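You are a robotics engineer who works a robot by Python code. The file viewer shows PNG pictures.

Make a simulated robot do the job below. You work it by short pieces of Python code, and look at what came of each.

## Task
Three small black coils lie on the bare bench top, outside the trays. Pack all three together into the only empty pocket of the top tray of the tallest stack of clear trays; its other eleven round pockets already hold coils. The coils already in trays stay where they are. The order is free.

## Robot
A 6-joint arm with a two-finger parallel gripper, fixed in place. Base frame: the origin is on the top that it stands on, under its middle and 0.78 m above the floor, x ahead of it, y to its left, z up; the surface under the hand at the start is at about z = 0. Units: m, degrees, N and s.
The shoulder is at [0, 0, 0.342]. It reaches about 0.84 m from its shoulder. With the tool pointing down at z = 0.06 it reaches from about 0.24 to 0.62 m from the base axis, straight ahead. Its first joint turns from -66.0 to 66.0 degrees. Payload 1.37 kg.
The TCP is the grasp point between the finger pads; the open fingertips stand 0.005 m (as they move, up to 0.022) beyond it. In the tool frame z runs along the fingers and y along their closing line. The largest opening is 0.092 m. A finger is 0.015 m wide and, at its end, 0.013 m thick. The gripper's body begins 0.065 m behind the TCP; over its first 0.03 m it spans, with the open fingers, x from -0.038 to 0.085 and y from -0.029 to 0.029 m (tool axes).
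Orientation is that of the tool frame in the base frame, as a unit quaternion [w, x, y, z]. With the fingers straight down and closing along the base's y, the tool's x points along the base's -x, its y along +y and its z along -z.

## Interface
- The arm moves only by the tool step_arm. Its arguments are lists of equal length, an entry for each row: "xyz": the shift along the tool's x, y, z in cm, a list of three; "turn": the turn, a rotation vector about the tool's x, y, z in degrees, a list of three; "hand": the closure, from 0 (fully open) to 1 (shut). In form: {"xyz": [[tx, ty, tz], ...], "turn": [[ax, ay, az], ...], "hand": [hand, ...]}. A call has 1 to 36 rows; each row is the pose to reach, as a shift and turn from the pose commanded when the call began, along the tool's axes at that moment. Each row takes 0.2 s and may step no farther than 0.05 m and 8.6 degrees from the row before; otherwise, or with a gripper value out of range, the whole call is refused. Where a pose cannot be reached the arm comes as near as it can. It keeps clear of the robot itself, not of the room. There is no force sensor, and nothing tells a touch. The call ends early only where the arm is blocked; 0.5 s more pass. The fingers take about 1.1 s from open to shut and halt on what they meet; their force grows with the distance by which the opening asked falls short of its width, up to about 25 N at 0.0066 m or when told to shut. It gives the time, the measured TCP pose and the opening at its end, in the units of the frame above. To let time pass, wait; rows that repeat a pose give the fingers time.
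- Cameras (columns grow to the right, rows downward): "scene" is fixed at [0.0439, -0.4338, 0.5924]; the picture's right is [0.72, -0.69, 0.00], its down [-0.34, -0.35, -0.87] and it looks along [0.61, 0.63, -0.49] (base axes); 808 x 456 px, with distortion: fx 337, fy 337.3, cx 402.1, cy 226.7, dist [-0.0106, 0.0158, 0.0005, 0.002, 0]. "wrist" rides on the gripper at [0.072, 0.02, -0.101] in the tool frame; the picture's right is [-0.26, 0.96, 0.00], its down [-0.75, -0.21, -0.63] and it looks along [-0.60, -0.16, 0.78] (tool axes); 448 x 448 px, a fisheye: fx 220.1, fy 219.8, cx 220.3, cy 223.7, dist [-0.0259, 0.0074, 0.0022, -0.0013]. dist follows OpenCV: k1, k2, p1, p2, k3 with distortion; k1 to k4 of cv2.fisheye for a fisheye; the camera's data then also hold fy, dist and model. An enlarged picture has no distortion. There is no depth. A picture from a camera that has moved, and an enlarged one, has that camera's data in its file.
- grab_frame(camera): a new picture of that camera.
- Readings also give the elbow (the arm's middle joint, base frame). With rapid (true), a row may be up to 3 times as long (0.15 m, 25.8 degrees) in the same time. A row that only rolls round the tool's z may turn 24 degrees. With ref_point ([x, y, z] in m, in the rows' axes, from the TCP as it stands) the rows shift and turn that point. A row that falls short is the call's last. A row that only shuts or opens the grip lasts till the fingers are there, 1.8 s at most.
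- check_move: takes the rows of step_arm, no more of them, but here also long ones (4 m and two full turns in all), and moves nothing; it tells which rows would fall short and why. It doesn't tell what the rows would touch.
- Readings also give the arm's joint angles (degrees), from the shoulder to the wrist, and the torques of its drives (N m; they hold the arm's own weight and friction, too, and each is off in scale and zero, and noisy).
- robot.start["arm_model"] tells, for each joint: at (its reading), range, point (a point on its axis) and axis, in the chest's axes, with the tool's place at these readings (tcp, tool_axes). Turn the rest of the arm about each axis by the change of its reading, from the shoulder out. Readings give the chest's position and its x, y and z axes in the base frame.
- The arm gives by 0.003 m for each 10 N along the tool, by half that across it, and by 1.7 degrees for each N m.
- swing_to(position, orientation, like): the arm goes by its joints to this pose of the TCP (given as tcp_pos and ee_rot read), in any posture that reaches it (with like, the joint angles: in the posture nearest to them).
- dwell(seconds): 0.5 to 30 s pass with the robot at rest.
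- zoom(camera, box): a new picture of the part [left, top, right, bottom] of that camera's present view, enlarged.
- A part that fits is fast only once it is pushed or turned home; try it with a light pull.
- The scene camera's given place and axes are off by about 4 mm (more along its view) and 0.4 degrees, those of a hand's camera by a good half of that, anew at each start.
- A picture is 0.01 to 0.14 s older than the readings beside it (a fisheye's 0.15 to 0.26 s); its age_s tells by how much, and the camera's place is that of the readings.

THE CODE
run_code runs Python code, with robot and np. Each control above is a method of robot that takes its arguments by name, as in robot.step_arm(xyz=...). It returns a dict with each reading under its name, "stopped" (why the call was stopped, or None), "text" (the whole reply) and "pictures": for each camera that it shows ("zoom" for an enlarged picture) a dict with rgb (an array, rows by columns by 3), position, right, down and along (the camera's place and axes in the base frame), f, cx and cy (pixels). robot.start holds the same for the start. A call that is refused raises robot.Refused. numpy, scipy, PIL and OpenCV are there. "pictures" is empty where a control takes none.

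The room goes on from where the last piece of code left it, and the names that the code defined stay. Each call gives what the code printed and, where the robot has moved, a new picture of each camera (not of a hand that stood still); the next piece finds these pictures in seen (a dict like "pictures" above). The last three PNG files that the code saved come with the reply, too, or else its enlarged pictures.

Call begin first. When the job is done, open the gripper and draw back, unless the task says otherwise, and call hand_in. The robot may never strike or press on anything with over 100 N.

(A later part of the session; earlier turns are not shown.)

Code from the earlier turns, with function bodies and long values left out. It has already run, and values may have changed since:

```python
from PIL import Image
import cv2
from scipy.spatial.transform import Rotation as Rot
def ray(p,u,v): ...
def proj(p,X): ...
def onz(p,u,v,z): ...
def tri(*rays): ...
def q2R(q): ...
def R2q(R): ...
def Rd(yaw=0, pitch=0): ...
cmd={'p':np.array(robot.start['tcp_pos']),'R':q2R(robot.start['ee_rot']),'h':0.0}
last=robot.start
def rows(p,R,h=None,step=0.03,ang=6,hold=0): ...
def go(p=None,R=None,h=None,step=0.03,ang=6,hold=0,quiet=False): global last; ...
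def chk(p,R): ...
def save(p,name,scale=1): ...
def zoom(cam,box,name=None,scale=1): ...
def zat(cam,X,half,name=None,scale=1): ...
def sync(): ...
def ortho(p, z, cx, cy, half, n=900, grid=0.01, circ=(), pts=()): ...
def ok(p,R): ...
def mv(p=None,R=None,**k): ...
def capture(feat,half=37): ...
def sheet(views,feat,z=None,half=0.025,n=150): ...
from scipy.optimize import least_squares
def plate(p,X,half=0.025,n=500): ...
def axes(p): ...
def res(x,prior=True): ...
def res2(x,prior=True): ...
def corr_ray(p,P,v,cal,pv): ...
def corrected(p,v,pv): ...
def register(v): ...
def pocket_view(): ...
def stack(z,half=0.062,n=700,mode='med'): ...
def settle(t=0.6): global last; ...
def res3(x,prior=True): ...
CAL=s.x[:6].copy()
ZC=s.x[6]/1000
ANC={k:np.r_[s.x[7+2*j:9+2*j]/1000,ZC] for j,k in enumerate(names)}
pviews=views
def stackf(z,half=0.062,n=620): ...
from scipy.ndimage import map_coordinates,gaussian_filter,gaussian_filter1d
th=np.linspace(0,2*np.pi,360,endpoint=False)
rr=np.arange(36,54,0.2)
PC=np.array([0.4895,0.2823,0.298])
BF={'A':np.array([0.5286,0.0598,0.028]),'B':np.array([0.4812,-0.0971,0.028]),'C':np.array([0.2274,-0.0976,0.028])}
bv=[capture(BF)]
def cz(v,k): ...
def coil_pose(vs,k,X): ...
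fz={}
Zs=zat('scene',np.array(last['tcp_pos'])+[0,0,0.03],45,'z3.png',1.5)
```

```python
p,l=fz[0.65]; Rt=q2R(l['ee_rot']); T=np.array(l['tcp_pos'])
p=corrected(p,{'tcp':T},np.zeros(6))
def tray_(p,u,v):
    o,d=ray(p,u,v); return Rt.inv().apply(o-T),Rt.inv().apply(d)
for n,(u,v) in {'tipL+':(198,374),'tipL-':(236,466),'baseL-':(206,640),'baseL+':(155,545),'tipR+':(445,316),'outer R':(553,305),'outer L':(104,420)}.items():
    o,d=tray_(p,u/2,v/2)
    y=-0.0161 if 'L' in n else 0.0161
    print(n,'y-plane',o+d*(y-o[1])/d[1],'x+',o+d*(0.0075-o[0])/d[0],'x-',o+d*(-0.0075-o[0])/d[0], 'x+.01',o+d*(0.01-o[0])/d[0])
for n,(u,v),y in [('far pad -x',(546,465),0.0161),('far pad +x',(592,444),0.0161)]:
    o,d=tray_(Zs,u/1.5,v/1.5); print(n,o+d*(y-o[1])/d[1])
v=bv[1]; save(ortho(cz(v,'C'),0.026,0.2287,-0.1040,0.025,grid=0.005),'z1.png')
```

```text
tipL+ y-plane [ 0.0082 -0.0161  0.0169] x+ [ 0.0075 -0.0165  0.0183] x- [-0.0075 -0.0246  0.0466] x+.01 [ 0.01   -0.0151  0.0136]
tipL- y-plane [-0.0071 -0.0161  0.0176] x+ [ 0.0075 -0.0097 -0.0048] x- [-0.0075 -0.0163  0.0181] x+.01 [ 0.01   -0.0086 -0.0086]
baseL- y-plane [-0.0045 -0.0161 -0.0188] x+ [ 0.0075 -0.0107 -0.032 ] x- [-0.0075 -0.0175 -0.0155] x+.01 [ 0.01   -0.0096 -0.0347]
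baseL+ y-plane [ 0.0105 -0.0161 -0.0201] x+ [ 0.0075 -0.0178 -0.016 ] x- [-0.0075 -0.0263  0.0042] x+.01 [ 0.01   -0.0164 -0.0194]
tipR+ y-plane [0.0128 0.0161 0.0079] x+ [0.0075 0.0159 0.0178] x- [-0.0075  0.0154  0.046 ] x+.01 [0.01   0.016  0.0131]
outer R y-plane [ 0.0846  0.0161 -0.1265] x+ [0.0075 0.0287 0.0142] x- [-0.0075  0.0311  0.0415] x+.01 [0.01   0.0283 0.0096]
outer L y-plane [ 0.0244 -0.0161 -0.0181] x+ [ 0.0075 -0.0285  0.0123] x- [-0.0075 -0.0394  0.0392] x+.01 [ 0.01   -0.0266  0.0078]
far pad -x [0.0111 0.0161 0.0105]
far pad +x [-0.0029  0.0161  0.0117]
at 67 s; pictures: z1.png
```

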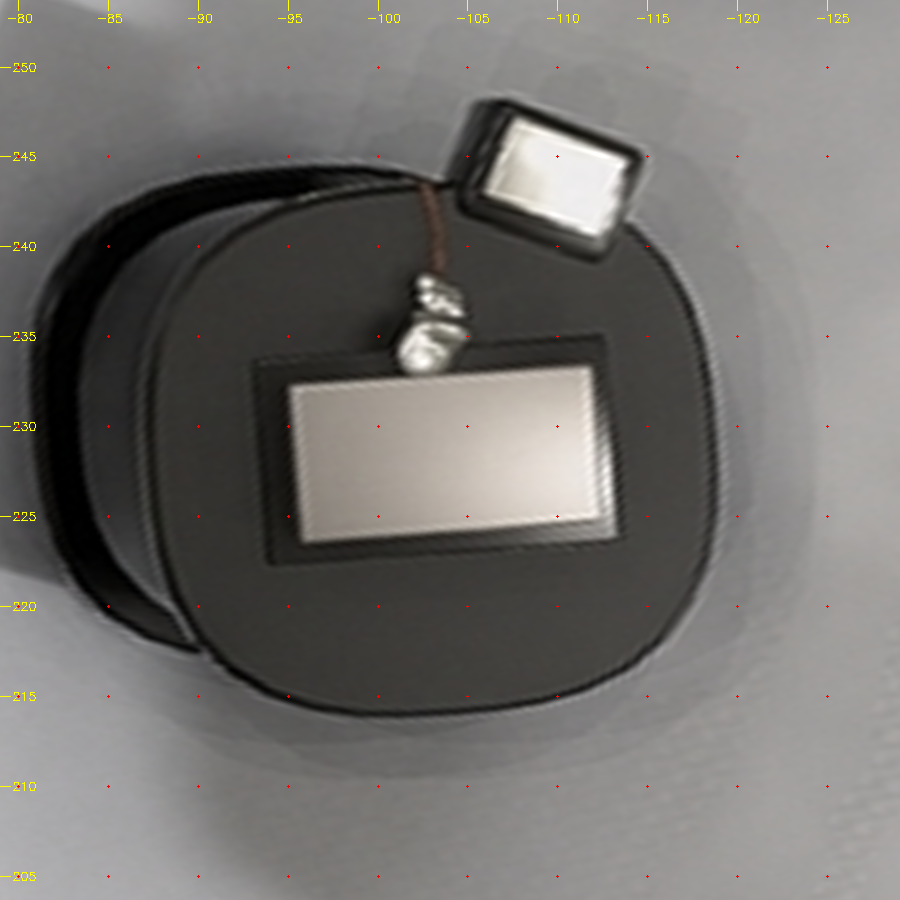

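```python
def go(p=None,R=None,h=None,step=0.03,ang=6,hold=0,quiet=False):
    global last
    p=cmd['p'] if p is None else np.array(p,float); R=cmd['R'] if R is None else R
    a=rows(p,R,h,step,ang,hold)
    if len(a['hand'])>36:
        pm=(p+cmd['p'])/2; Rm=cmd['R']*Rot.from_rotvec((cmd['R'].inv()*R).as_rotvec()/2)
        r=go(pm,Rm,h,step,ang,0,True)
        if r['stopped']: return r
        return go(p,R,h,step,ang,hold,quiet)
    r=robot.step_arm(**a); last=r
    cmd['p']=p.copy();cmd['R']=R;cmd['h']=a['hand'][-1]
    e=np.array(r['tcp_pos'])-p
    if r['stopped'] or np.linalg.norm(e)>0.008: print('!!',r['text'])
    if not quiet: rep(p,R)
    return r
def rep(p,R):
    r=last; e=np.array(r['tcp_pos'])-p; ea=(q2R(r['ee_rot'])*R.inv()).as_rotvec(degrees=True)
    print('tcp',r['tcp_pos'],'err',(e*1000).round(1),ea.round(2),'open',r['opening'],'j',r['joint angles'],'tq',r['joint torques'])
def fine(p,R,step=0.02,tol=0.0009,n=2,**k):
    p=np.array(p,float)
    mv(p,R,step=step,quiet=True,**k); settle(0.5)
    for i in range(n):
        if np.linalg.norm(np.array(last['tcp_pos'])-p)<tol and (q2R(last['ee_rot'])*R.inv()).magnitude()<0.007: break
        sync(); mv(p,R,quiet=True); settle(0.5)
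    rep(p,R)
def hfor(w): return float(1-w/0.0917)
sync()
mv([0.45,-0.02,0.20],Rd(60),h=0.0,quiet=True)
BF={'A':np.array([0.5358,0.0556,0.027]),'B':np.array([0.4866,-0.1048,0.027]),'C':np.array([0.2287,-0.1038,0.027])}
fine([0.50,-0.01,0.12],Rd(90,0)); bv2=[capture(BF)]
fine([0.535,0.02,0.10],Rd(119,10)); bv2.append(capture(BF))
coil_pose(bv2+bv,'A',BF['A'])
Zs=zat('scene',np.array(last['tcp_pos'])+[0,0,0.08],70,'z3.png',1.5)
```

```text
tcp [0.5014, -0.0091, 0.1187] err [ 1.4  0.9 -1.3] [ 0.32 -0.32 -0.16] open 0.092 j [1.2, 55.0, 0.0, 89.2, 0.6, 35.5, -91.5] tq [0.11, -12.42, 0.18, -2.76, -0.02, 0.0, 0.03]
tcp [0.5341, 0.0186, 0.1005] err [-0.9 -1.4  0.5] [-0.13  0.07 -0.05] open 0.092 j [1.1, 63.7, 0.0, 72.5, 11.3, 49.6, -127.8] tq [0.24, -13.49, -0.12, -2.92, 0.06, 0.07, 0.05]
A 1.8 [0.533  0.0571 0.027 ] [16.8  8.9 28.9]
A 1.9 [0.5341 0.0573 0.027 ] [16.7  8.9 28.7]
A 1.9 [0.5363 0.0563 0.027 ] [16.7  8.8 28.8]
A 1.5 [0.5364 0.0554 0.027 ] [16.9  9.  28.7]
(array([0.5338, 0.0553, 0.0296]), [0.0014930854118315885, 0.0007442066636161302, 0.0008908925993878708, 0.0004764748202686674])
at 78 s; pictures: scene, wrist, z3.png
```

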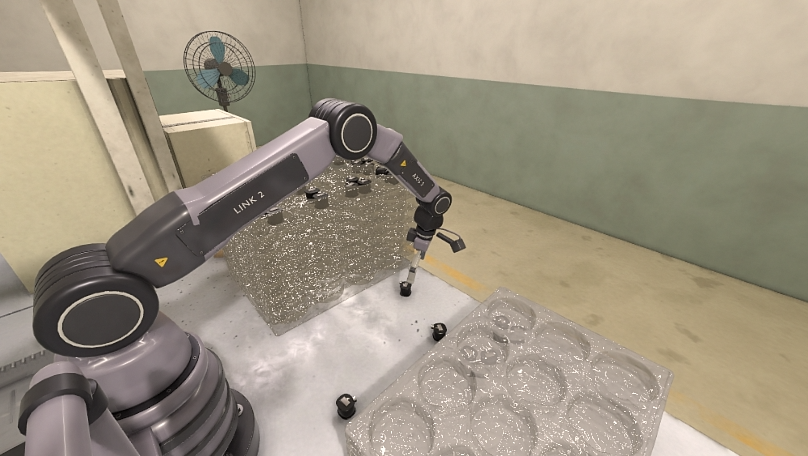

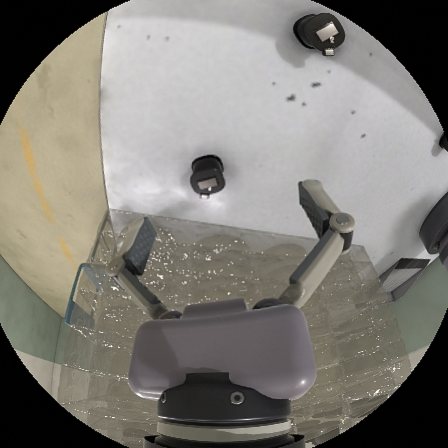

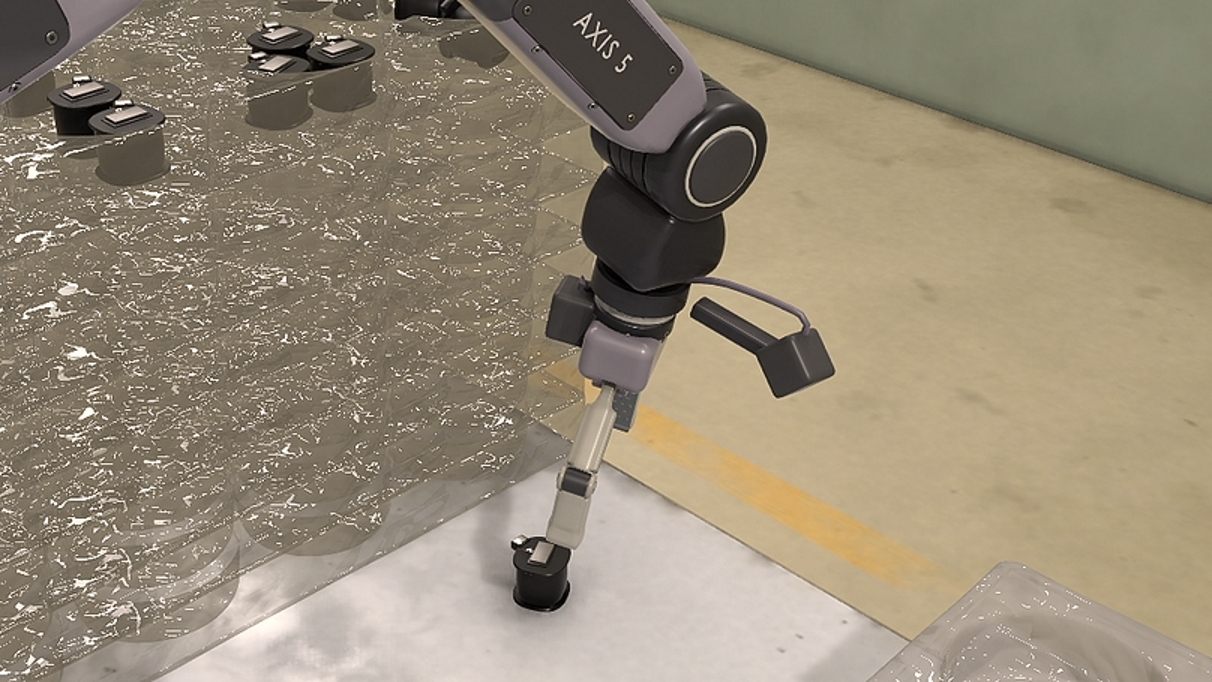

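```python
def dirv(a): return np.array([np.cos(np.radians(a)),np.sin(np.radians(a)),0])
cA=np.array([0.5338,0.0558,0.030]); thA=28.8
RA=Rd(thA+90,10)
gA=cA-0.003*dirv(thA+90); gA[2]=0.033
go(h=hfor(0.05),quiet=True)
fine(gA+[0,0,0.03],RA)
def look(X,name='z1.png',half=50):
    f=robot.grab_frame(camera='wrist')['pictures']['wrist']
    u,v=proj(f,X)[0]
    p=zoom('wrist',[u-half,v-half,u+half,v+half],name,2)
    return corrected(p,{'tcp':np.array(last['tcp_pos'])},np.zeros(6))
def intool(X): return q2R(last['ee_rot']).inv().apply(np.array(X)-np.array(last['tcp_pos']))
p=look(cA); r=plate(p,cA); print(r,intool(r[1]))
Zs=zat('scene',cA+[0,0,0.02],38,'z3.png',1.2)
```

```text
tcp [0.5359, 0.0537, 0.0629] err [ 0.7  0.5 -0.1] [-0.18  0.26 -0.25] open 0.0509 j [-2.6, 68.4, 0.0, 70.5, 12.4, 46.4, -124.8] tq [0.1, -13.65, 0.19, -2.84, 0.07, 0.05, 0.03]
(np.float64(92.95352049090874), array([0.5338, 0.0558, 0.03  ]), 49.899993896484375, 49.899993896484375, 0.0) [0.0029 0.0007 0.0329]
at 82 s; pictures: scene, wrist, z1.png, z3.png
```

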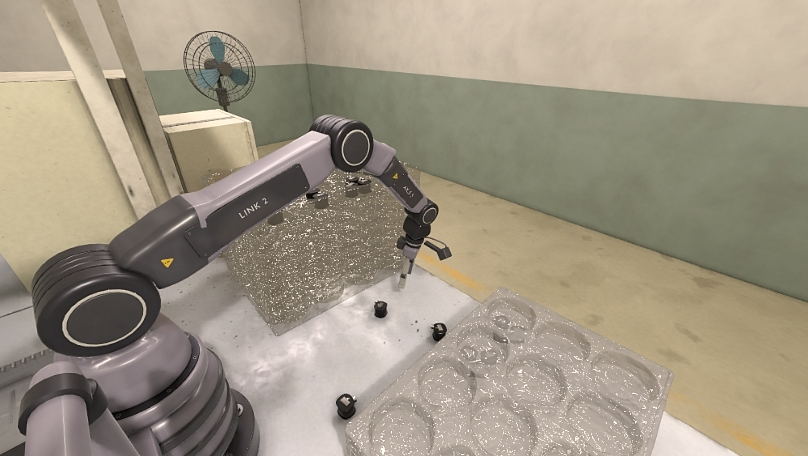

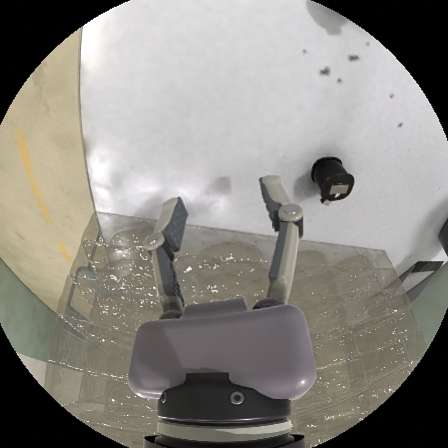

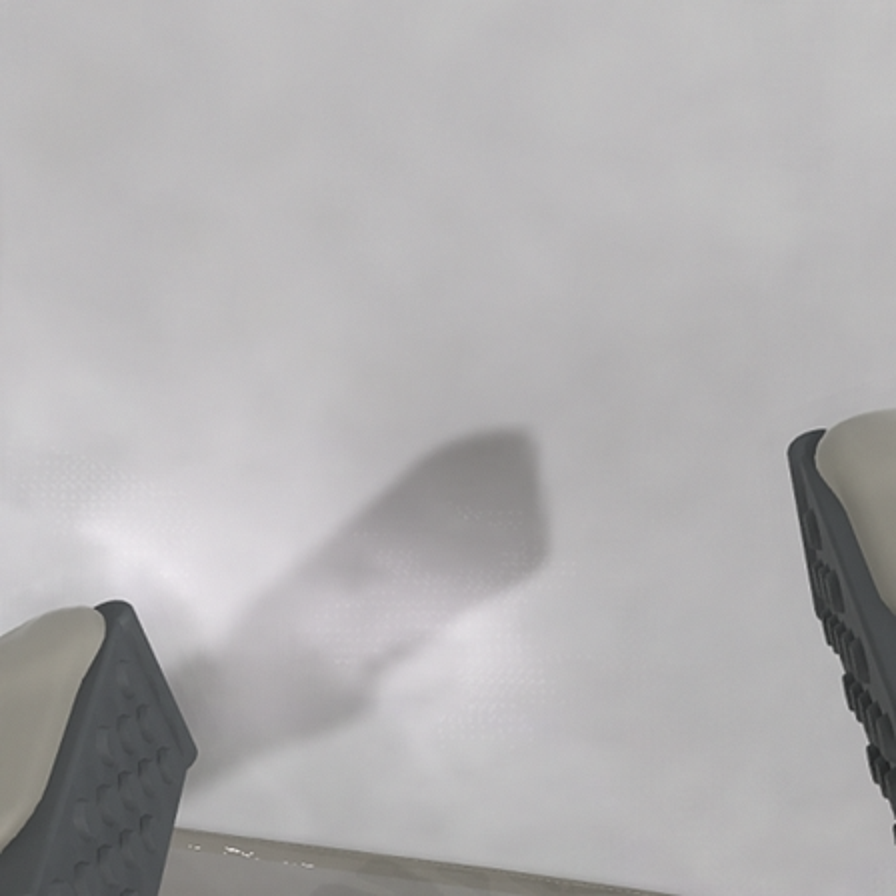

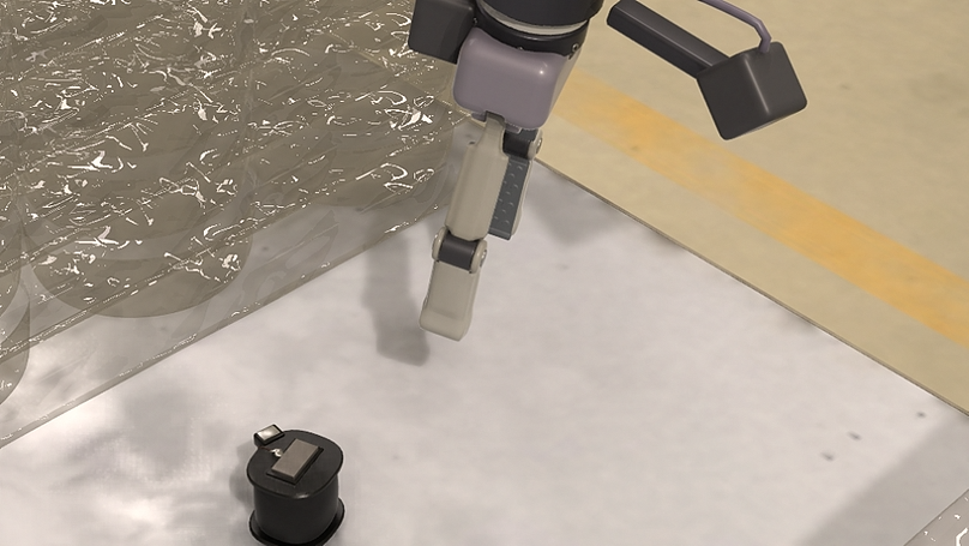

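```python
f=seen['wrist']; e=onz(f,338,186,0.03); print(e)
mv(cmd['p']+[0,-0.015,0.045],quiet=True); settle(1.0)
BF['A']=e.copy()
b3=[capture(BF)]
fine([e[0],e[1]-0.025,0.105],RA); b3.append(capture(BF))
settle(2.0); b3.append(capture(BF))
coil_pose(b3,'A',BF['A']); coil_pose(b3,'B',np.array([0.4850,-0.104,0.03]))
save(sheet(b3,{k:BF[k] for k in 'AB'},half=0.03,n=300),'z1.png')
```

```text
[0.4419 0.0367 0.03  ]
tcp [0.4411, 0.0126, 0.1051] err [-0.8  0.9  0.1] [-0.17 -0.16 -0.22] open 0.0509 j [2.1, 52.8, 0.0, 100.7, 15.8, 32.6, -134.4] tq [-0.03, -11.6, 0.01, -2.09, 0.02, 0.07, 0.04]
A 2.9 [0.4382 0.0403 0.03  ] [16.3  8.6 19.3]
A 2.9 [0.4361 0.0423 0.03  ] [16.4  8.6 19.3]
A 2.9 [0.4361 0.0423 0.03  ] [16.4  8.6 19.3]
(array([0.436 , 0.0428, 0.0282]), [0.001374175704562339, 0.0006796728447212832, 0.000694641641197126])
at 90 s; pictures: scene, wrist, z1.png
```

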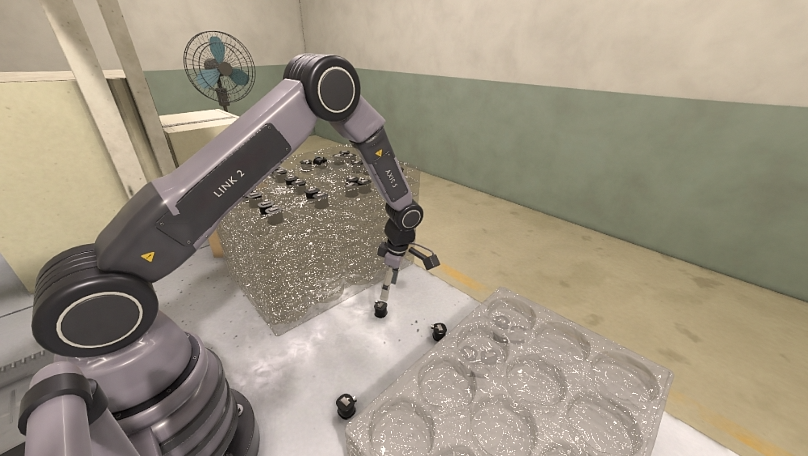

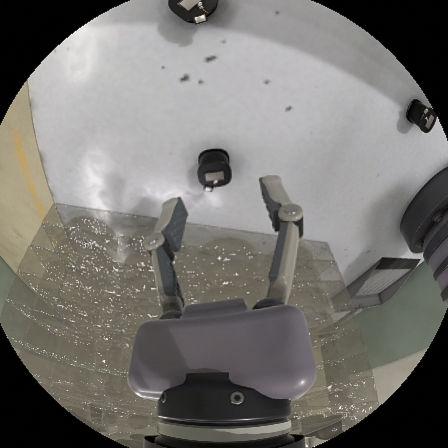

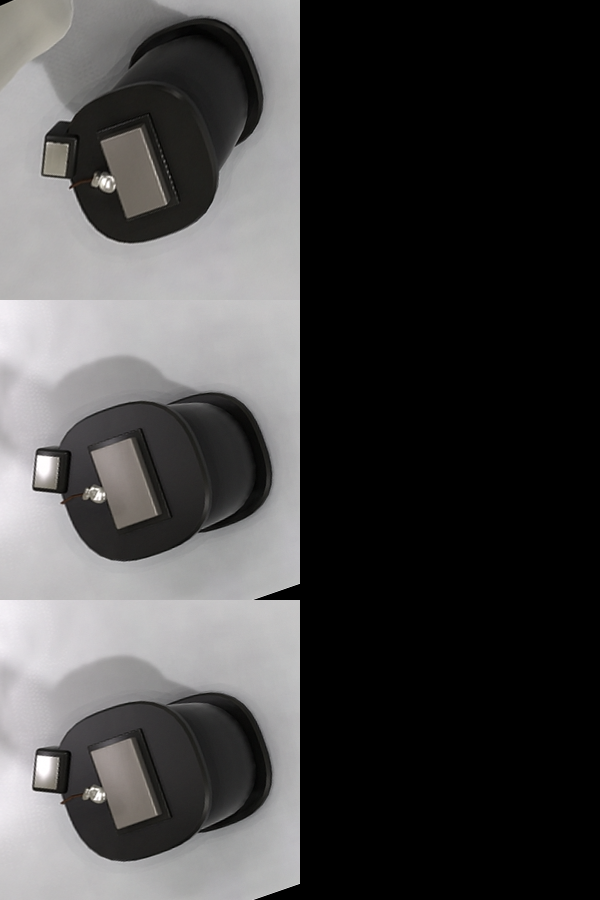

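```python
cA=np.array([0.4363,0.0423,0.030]); thA=19.3
RA=Rd(thA+90,10)
gA=cA-0.003*dirv(thA+90); gA[2]=0.033
fine(gA+[0,0,0.035],RA)
p=look(cA); r=plate(p,cA); print(r,intool(r[1]))
Zs=zat('scene',cA+[0,0,0.02],38,'z3.png',1.2)
```

```text
tcp [0.437, 0.0391, 0.0675] err [-0.3 -0.4 -0.5] [ 0.1  -0.37  0.03] open 0.0509 j [-0.9, 57.3, 0.0, 101.7, 22.7, 25.7, -129.3] tq [0.25, -11.61, 0.11, -1.84, 0.01, 0.07, 0.04]
(np.float64(2.279186870510219), array([0.4348, 0.0411, 0.03  ]), 16.382550048828126, 8.821141052246094, 19.344329833984375) [0.004  0.0017 0.0374]
at 94 s; pictures: scene, wrist, z1.png, z3.png
```

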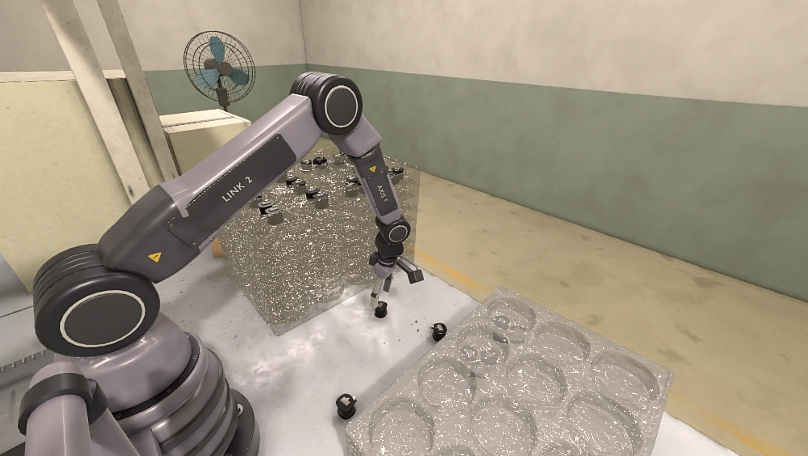

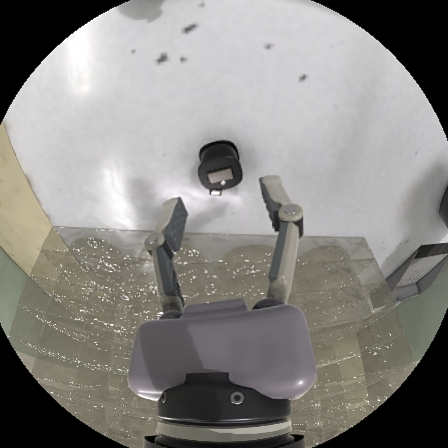

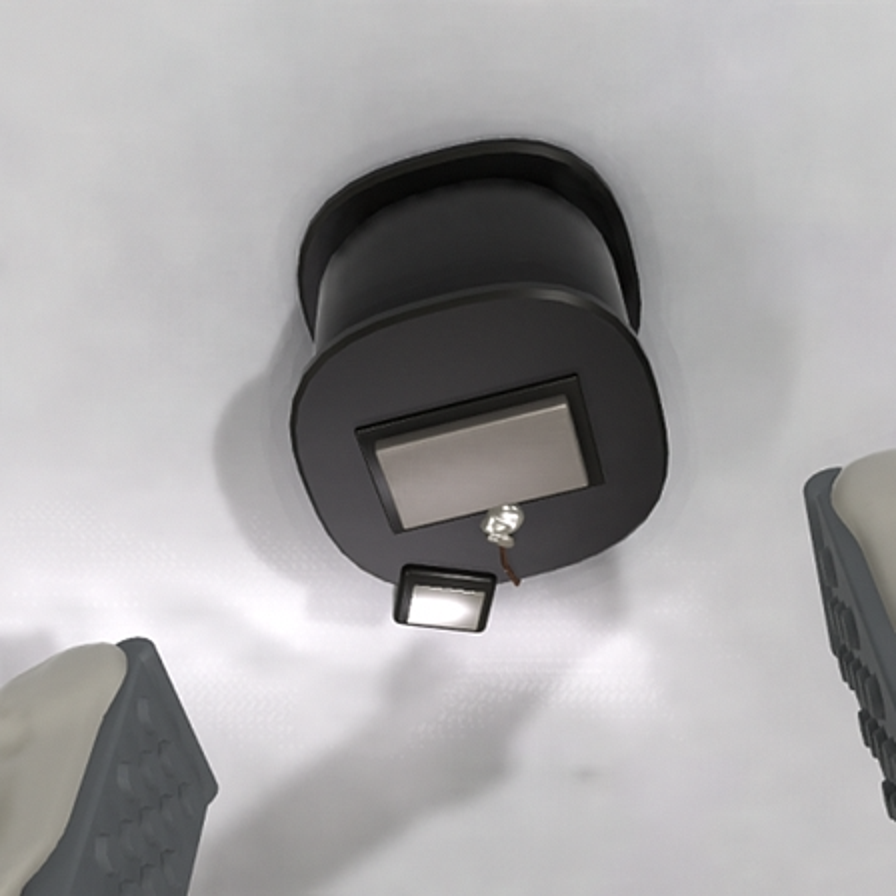

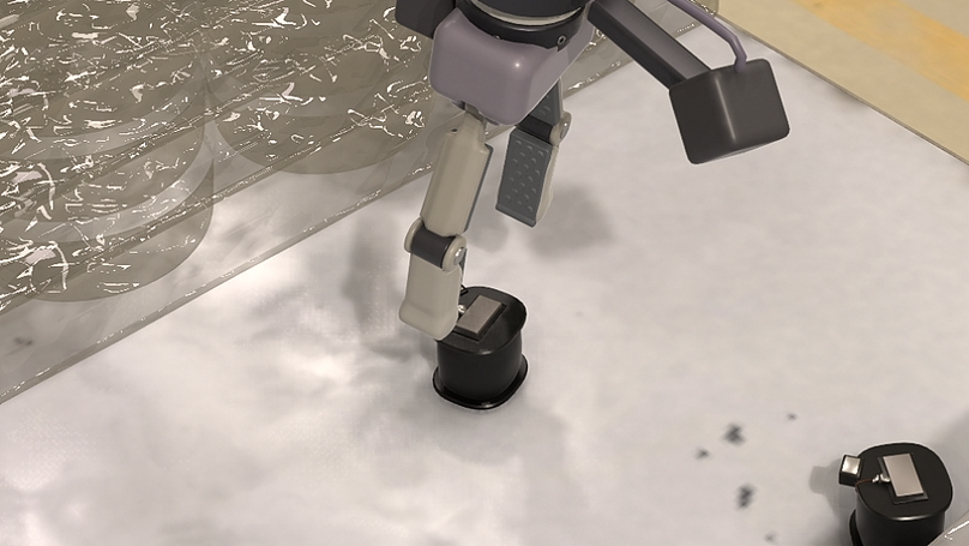

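```python
cA=np.array([0.4352,0.0415,0.030])
gA=cA-0.003*dirv(thA+90); gA[2]=0.033
fine(gA,RA,step=0.01)
p=look(cA); r=plate(p,cA); print(r,intool(r[1]))
Zs=zat('scene',cA+[0,0,0.01],38,'z3.png',1.2)
```

```text
tcp [0.4358, 0.0384, 0.0334] err [-0.4 -0.3  0.4] [-0.01  0.28 -0.07] open 0.0509 j [-0.9, 62.1, 0.0, 99.3, 24.2, 24.0, -131.1] tq [-0.01, -12.1, 0.25, -1.4, 0.02, 0.06, 0.03]
(np.float64(2.065475664711134), array([0.4369, 0.0416, 0.03  ]), 16.39083709716797, 8.953745269775391, 19.37413787841797) [-0.002  -0.0021  0.0038]
at 96 s; pictures: scene, wrist, z1.png, z3.png
```

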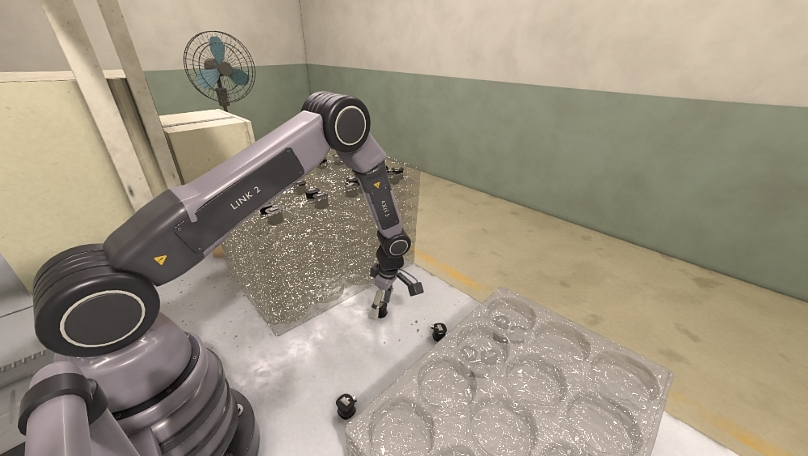

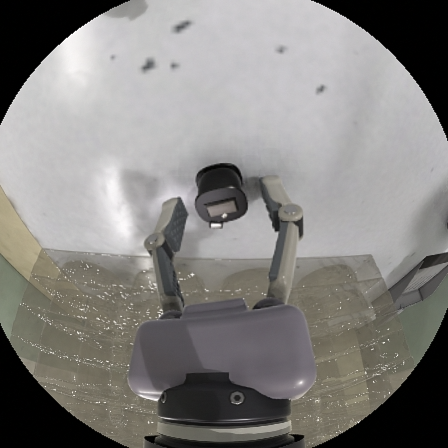

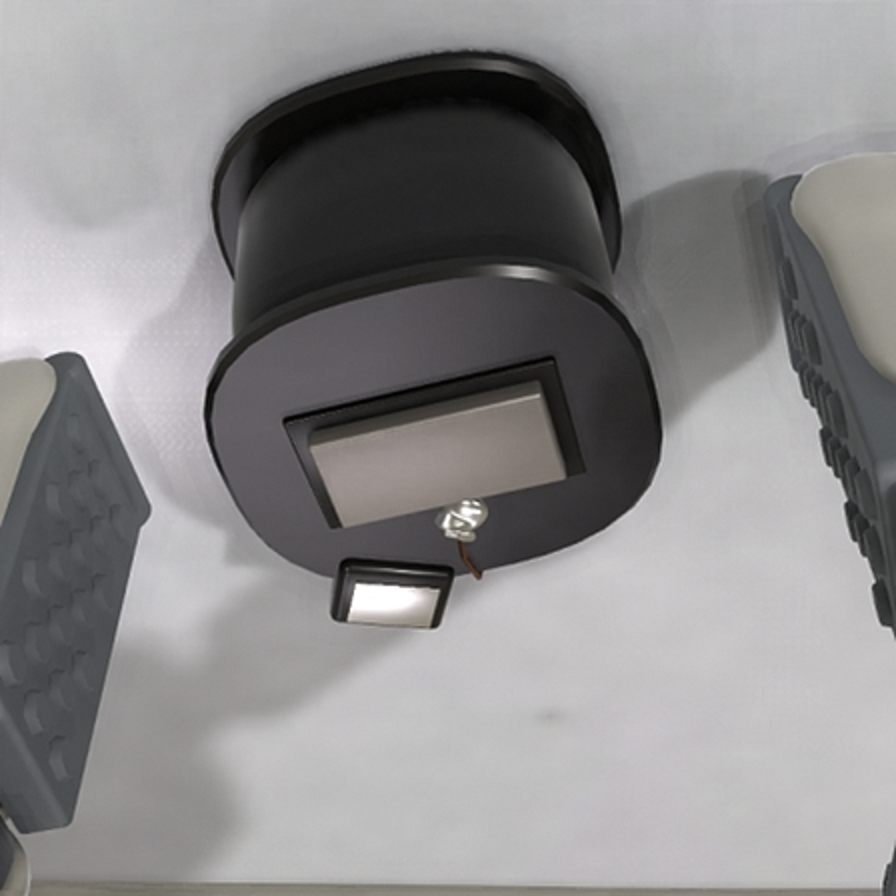

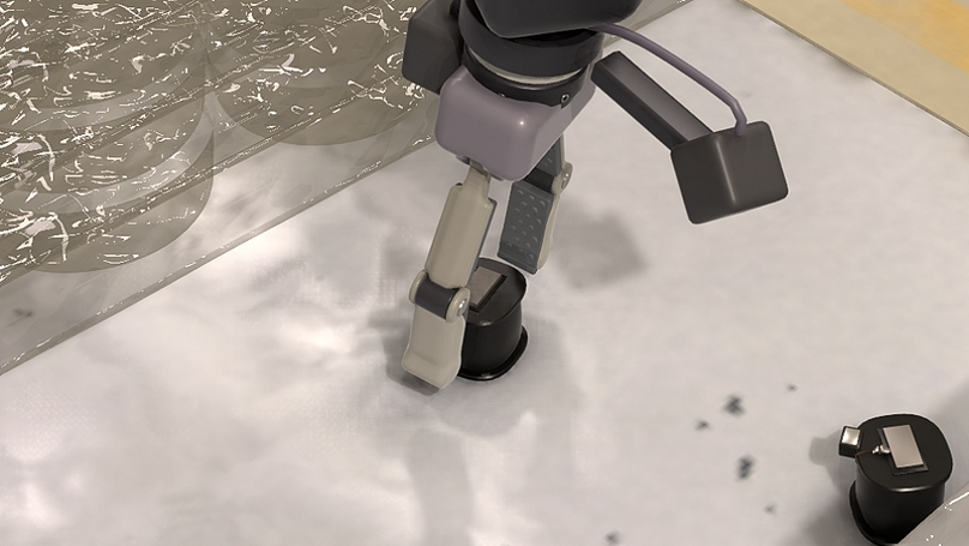

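```python
mv(cmd['p']+cmd['R'].apply([0,-0.0018,0]),quiet=True); settle(0.5)
go(h=hfor(0.026),hold=2); settle(0.5); print(last['opening'])
gT=np.array(last['tcp_pos'])
p=look(cA,'z1.png'); r=plate(p,cA); heldA=intool(r[1]); print(r,heldA)
mv(cmd['p']+[0,-0.01,0.05],step=0.015); settle(0.5)
X=np.array(last['tcp_pos'])+q2R(last['ee_rot']).apply(heldA)
p=look(X,'z2.png'); r=plate(p,X); print(r,intool(r[1]))
Zs=zat('scene',X,38,'z3.png',1.2)
```

```text
tcp [0.4396, 0.0403, 0.0347] err [1.7 1.  1.7] [-0.01  0.27  0.09] open 0.0318 j [-1.0, 62.3, 0.0, 98.8, 23.9, 24.3, -130.7] tq [0.06, -11.98, 0.09, -1.71, 0.05, 0.03, 0.03]
0.0318
(np.float64(3.477420812217323), array([0.4379, 0.0414, 0.03  ]), 15.682754516601562, 8.516897583007813, 19.179000854492188) [-0.0008  0.0012  0.0049]
tcp [0.4387, 0.0294, 0.0865] err [0.8 0.1 3.5] [-0.01  0.28 -0.07] open 0.0318 j [0.5, 54.9, 0.0, 101.7, 20.2, 28.6, -127.9] tq [0.2, -11.57, 0.11, -1.95, 0.01, 0.14, 0.08]
(np.float64(3.028993488561234), array([0.4377, 0.0304, 0.0814]), 15.633959960937501, 8.783756256103516, 19.334808349609375) [-0.0003  0.0007  0.0048]
at 101 s; pictures: scene, wrist, z1.png, z2.png, z3.png
```

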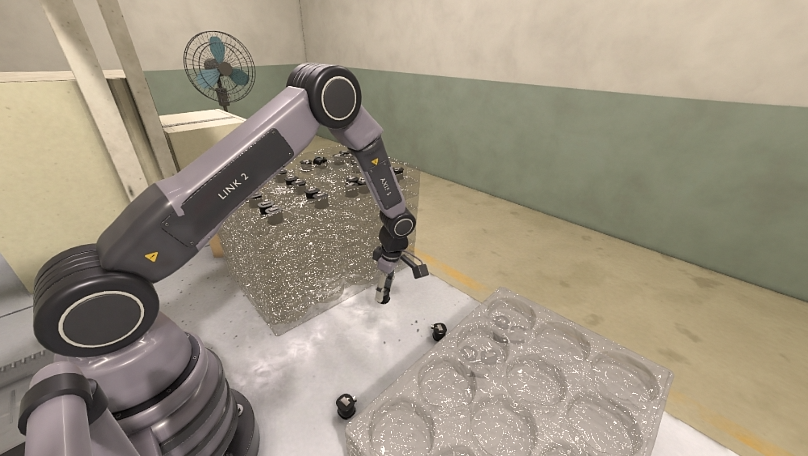

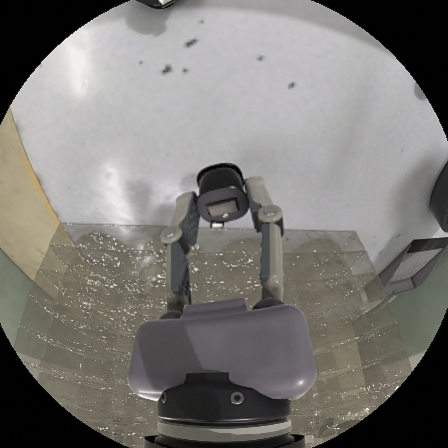

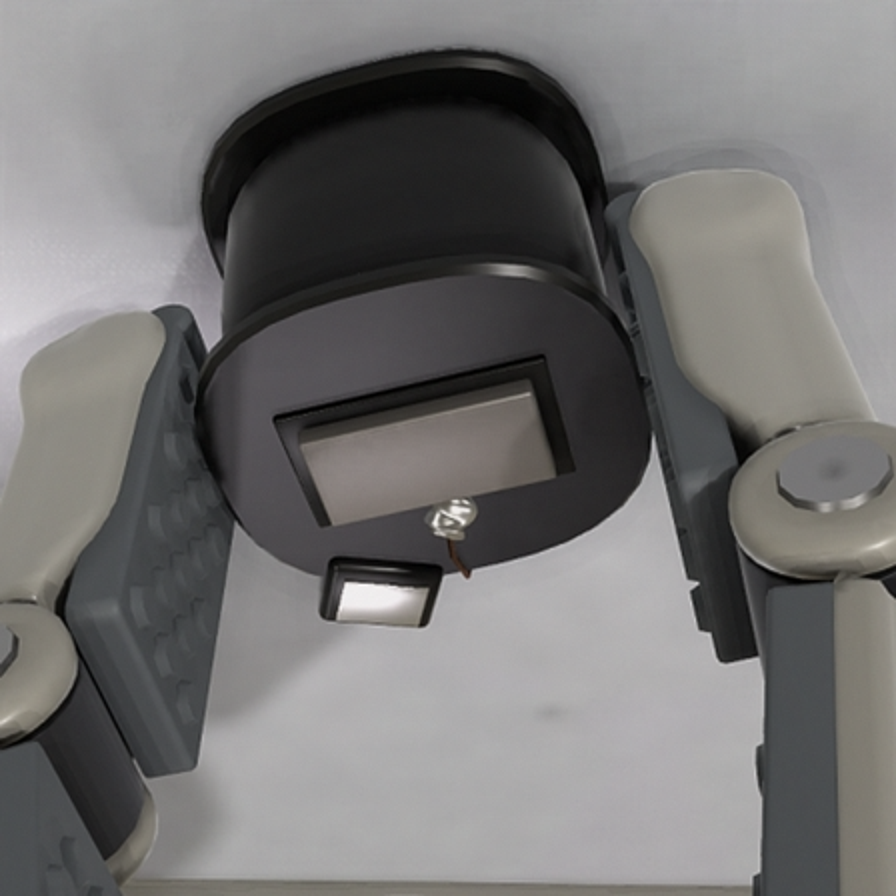

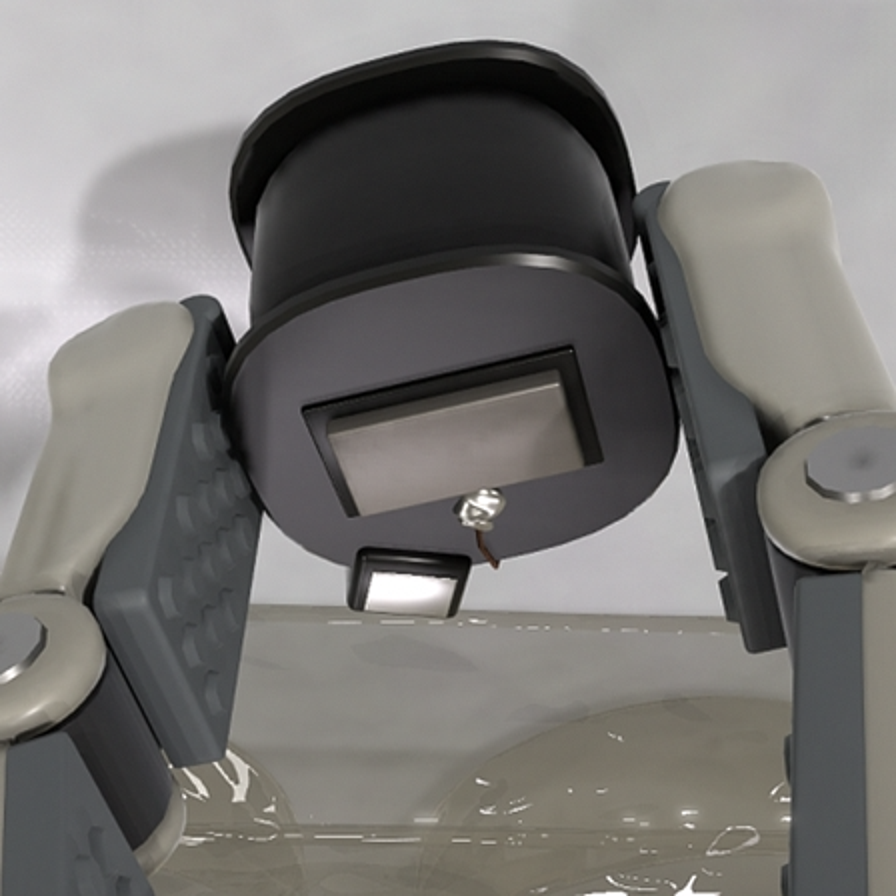

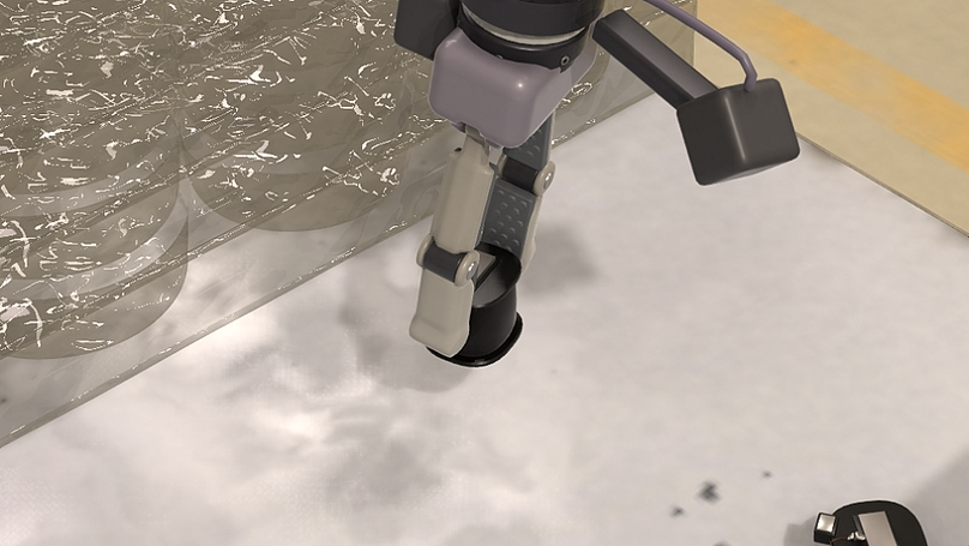

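```python
mv([0.437,0.01,0.38],RA,quiet=True)
mv([0.46,0.12,0.385],Rd(65,10),quiet=True)
phiA=30; RPA=Rd(phiA,10)
heldA=np.array([-0.0012,0.0003,0.0043])
tA=PC+0.022*dirv(phiA); tA[2]=ZC
pA=tA-RPA.apply(heldA); print(pA)
mv(pA+[0,0,0.08],RPA,quiet=True)
fine(pA+[0,0,0.045],RPA)
def true_pose():
    v=capture(ANC); pv=register(v)
    return v,v['tcp']+pv[3:]/1000
def overlay(v,name,circs,box=None,scale=2):
    if box is None:
        u,w=proj(v['full'],[PC[0],PC[1],0.285])[0]; box=[u-95,max(w-95,0),u+95,max(w-95,0)+190]
    p=corrected(zoom('wrist',box),v,v['pv'])
    im=np.array(Image.fromarray(p['rgb']).resize((448*scale,)*2,Image.BICUBIC))
    th=np.linspace(0,2*np.pi,90)
    for c,r,col in circs:
        uv=proj(p,np.array(c)+r*np.stack([np.cos(th),np.sin(th),0*th],1))*scale
        for a in uv: cv2.circle(im,(int(a[0]),int(a[1])),1,col,-1)
    save(im,name); return p
rings=[(PC,0.046,(0,255,0)),([PC[0],PC[1],0.270],0.042,(255,0,0))]
v,T=true_pose(); print(T,T-pA)
p=overlay(v,'z1.png',rings)
Zs=zat('scene',PC+[0,0,0.02],38,'z3.png',1.2)
```

```text
[0.507  0.2921 0.3017]
tcp [0.5086, 0.292, 0.3496] err [ 1.6 -0.1  2.9] [ 0.05  0.03 -0.08] open 0.0318 j [-29.9, 44.1, 0.0, 60.0, 0.1, 65.9, 0.0] tq [-0.03, -12.83, 0.1, -4.13, 0.01, -0.14, 0.04]
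reg 1 [-0.02 -0.02 -0.67  0.22 -0.18 -0.08]
[0.5088 0.2918 0.3495] [ 0.0018 -0.0003  0.0478]
at 110 s; pictures: scene, wrist, z1.png, z3.png
```

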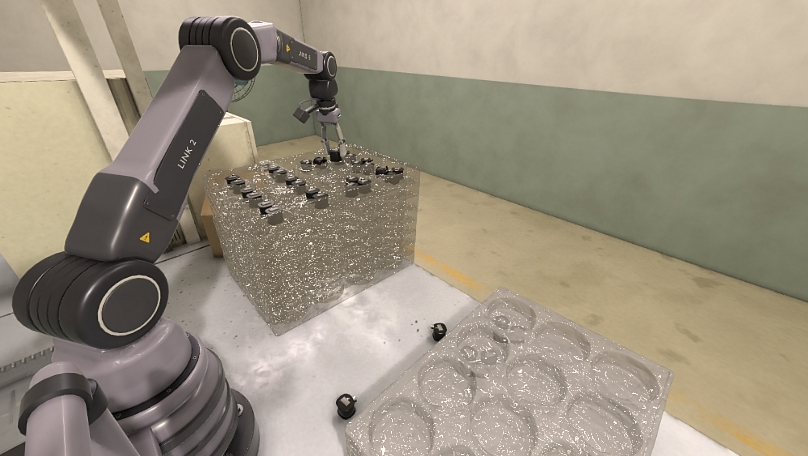

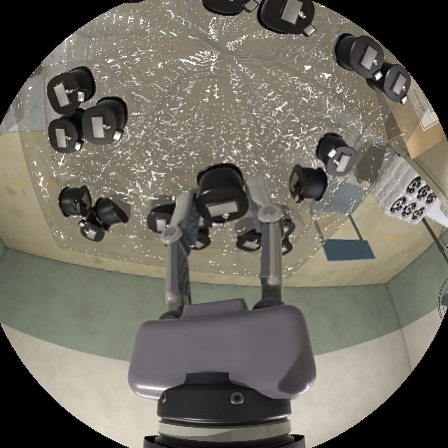

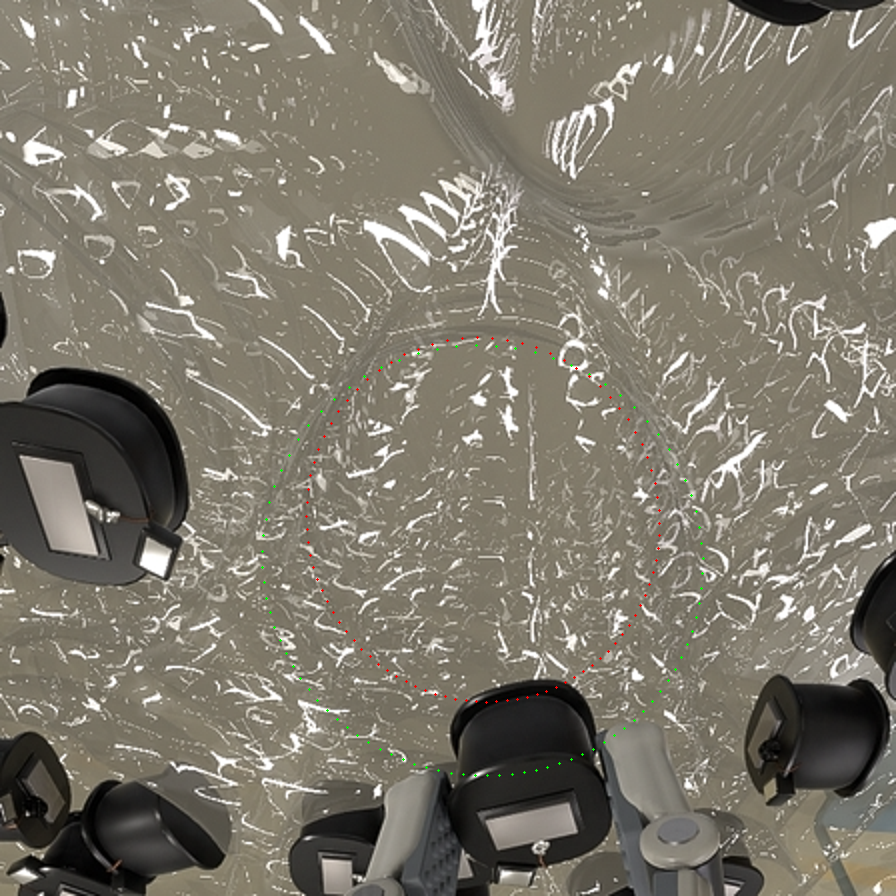

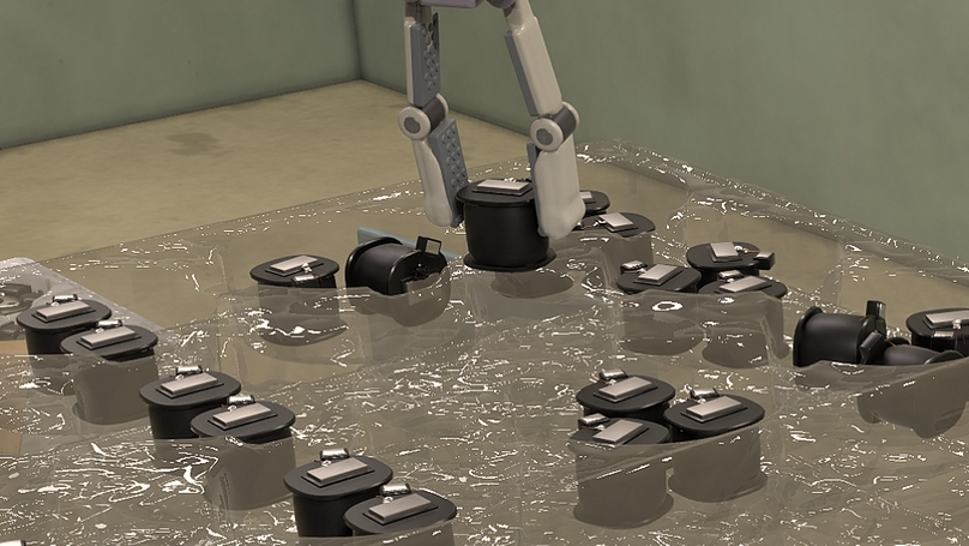

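```python
def plate(p,X,half=0.02,n=400):
    im=ortho(p,X[2],X[0],X[1],half,n,grid=0)
    g=cv2.cvtColor(im,cv2.COLOR_RGB2GRAY)
    best=None
    for th in (75,85,95,105,115,125):
        m=cv2.morphologyEx((g>th).astype(np.uint8),cv2.MORPH_OPEN,cv2.getStructuringElement(cv2.MORPH_ELLIPSE,(41,41)))
        cs,_=cv2.findContours(m,cv2.RETR_EXTERNAL,cv2.CHAIN_APPROX_NONE)
        for c in cs:
            (u,v),(w,h),a=cv2.minAreaRect(c); s=2*half/n*1000
            L,Wd=max(w,h)*s,min(w,h)*s
            sc=abs(L-16.4)+abs(Wd-8.6)*1.5+np.hypot(u-n/2,v-n/2)*s*0.05
            if best is None or sc<best[0]: best=(sc,u,v,L,Wd,a if w>h else a+90)
    if best is None: return None
    sc,u,v,L,Wd,a=best
    P=np.array([X[0]+half-v/(n-1)*2*half,X[1]+half-u/(n-1)*2*half,X[2]])
    return sc,P,L,Wd,(90-a+90)%180-90
def register(v):
    ob=[]
    for k,p in v['z'].items():
        r=plate(p,ANC[k])
        if r is not None and r[0]<1.5: ob.append((k,p,r[1]))
    def f(pv):
        out=[]
        for k,p,P in ob:
            o,d=corr_ray(p,P,v,CAL,pv); out+=list(np.cross(ANC[k]-o,d)*1000/0.15)
        return np.r_[out,pv/np.array([.15,.15,.2,.9,.9,.9])]
    s=least_squares(f,np.zeros(6),loss='soft_l1'); v['pv']=s.x
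    print('reg',[o[0] for o in ob],s.x.round(2))
    return s.x
v,T=true_pose(); print((T-pA)*1000)
mv(cmd['p']+[-0.001,0,-0.015],step=0.005,quiet=True); settle(0.6)
v,T=true_pose(); print((T-pA)*1000, (cmd['p']-pA)*1000)
p=overlay(v,'z1.png',rings)
```

```text
reg ['r3c1a', 'r3c1b', 'r3c3', 'r4c2b'] [ 0.06 -0.01  0.04  1.38 -0.5   0.36]
[ 2.9465 -0.5763 48.2802]
reg ['r3c1a', 'r3c3'] [ 0.01  0.    0.07 -0.29  0.9  -0.09]
[-1.4206  1.4203 32.1289] [-1.  0. 30.]
at 112 s; pictures: scene, wrist, z1.png
```

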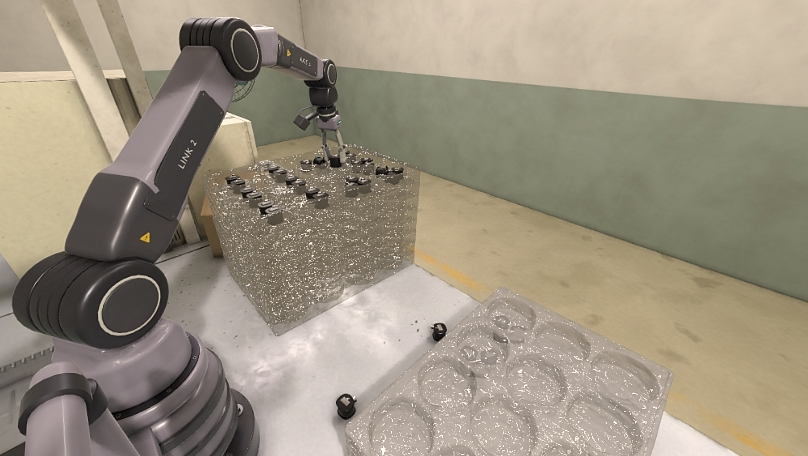

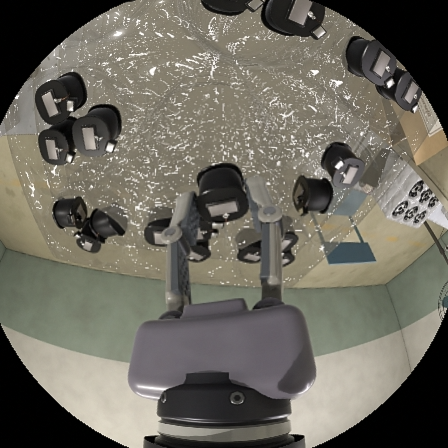

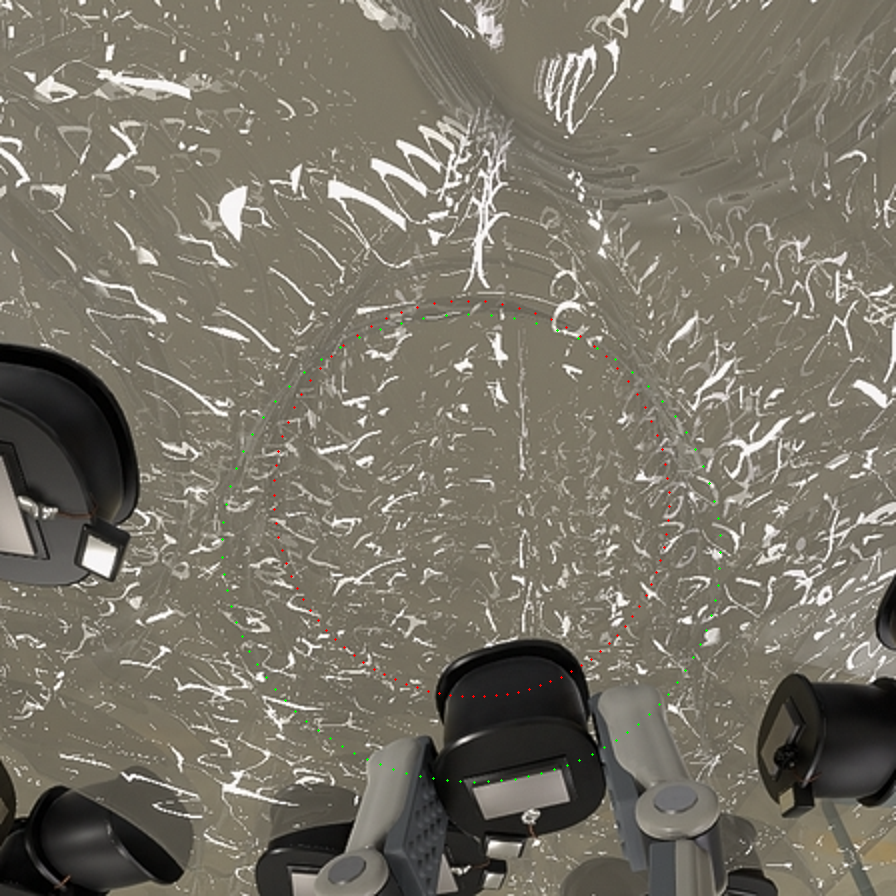

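```python
mv(cmd['p']+[0.0008,-0.0007,-0.014],step=0.004,quiet=True); settle(0.6)
v,T=true_pose(); print((T-pA)*1000, (cmd['p']-pA)*1000,last['joint torques'])
e=T-pA
if np.hypot(*e[:2])<0.003:
    mv(cmd['p']+[-0.5*e[0],-0.5*e[1],-(e[2]-0.005)],step=0.003,quiet=True); settle(0.6)
    v,T=true_pose(); print((T-pA)*1000, (cmd['p']-pA)*1000,last['joint torques'])
p=overlay(v,'z1.png',rings)
Zs=zat('scene',PC+[0,0,0.0],38,'z3.png',1.2)
```

```text
reg ['r3c1a', 'r3c3', 'r4c2a', 'r4c2b'] [ 0.04  0.05 -0.01 -0.6   0.06  0.93]
[-1.1326 -0.8194 19.3546] [-0.2 -0.7 16. ] [0.13, -12.65, 0.07, -4.11, 0.0, -0.13, 0.03]
reg ['r3c1a', 'r3c3', 'r4c2a', 'r4c2b'] [-0.    0.04  0.02 -0.23 -1.11 -0.03]
[-0.0671 -1.2888  4.3948] [ 0.3663 -0.2903  1.6454] [0.17, -12.74, 0.09, -4.09, -0.01, -0.17, 0.04]
at 116 s; pictures: scene, wrist, z1.png, z3.png
```

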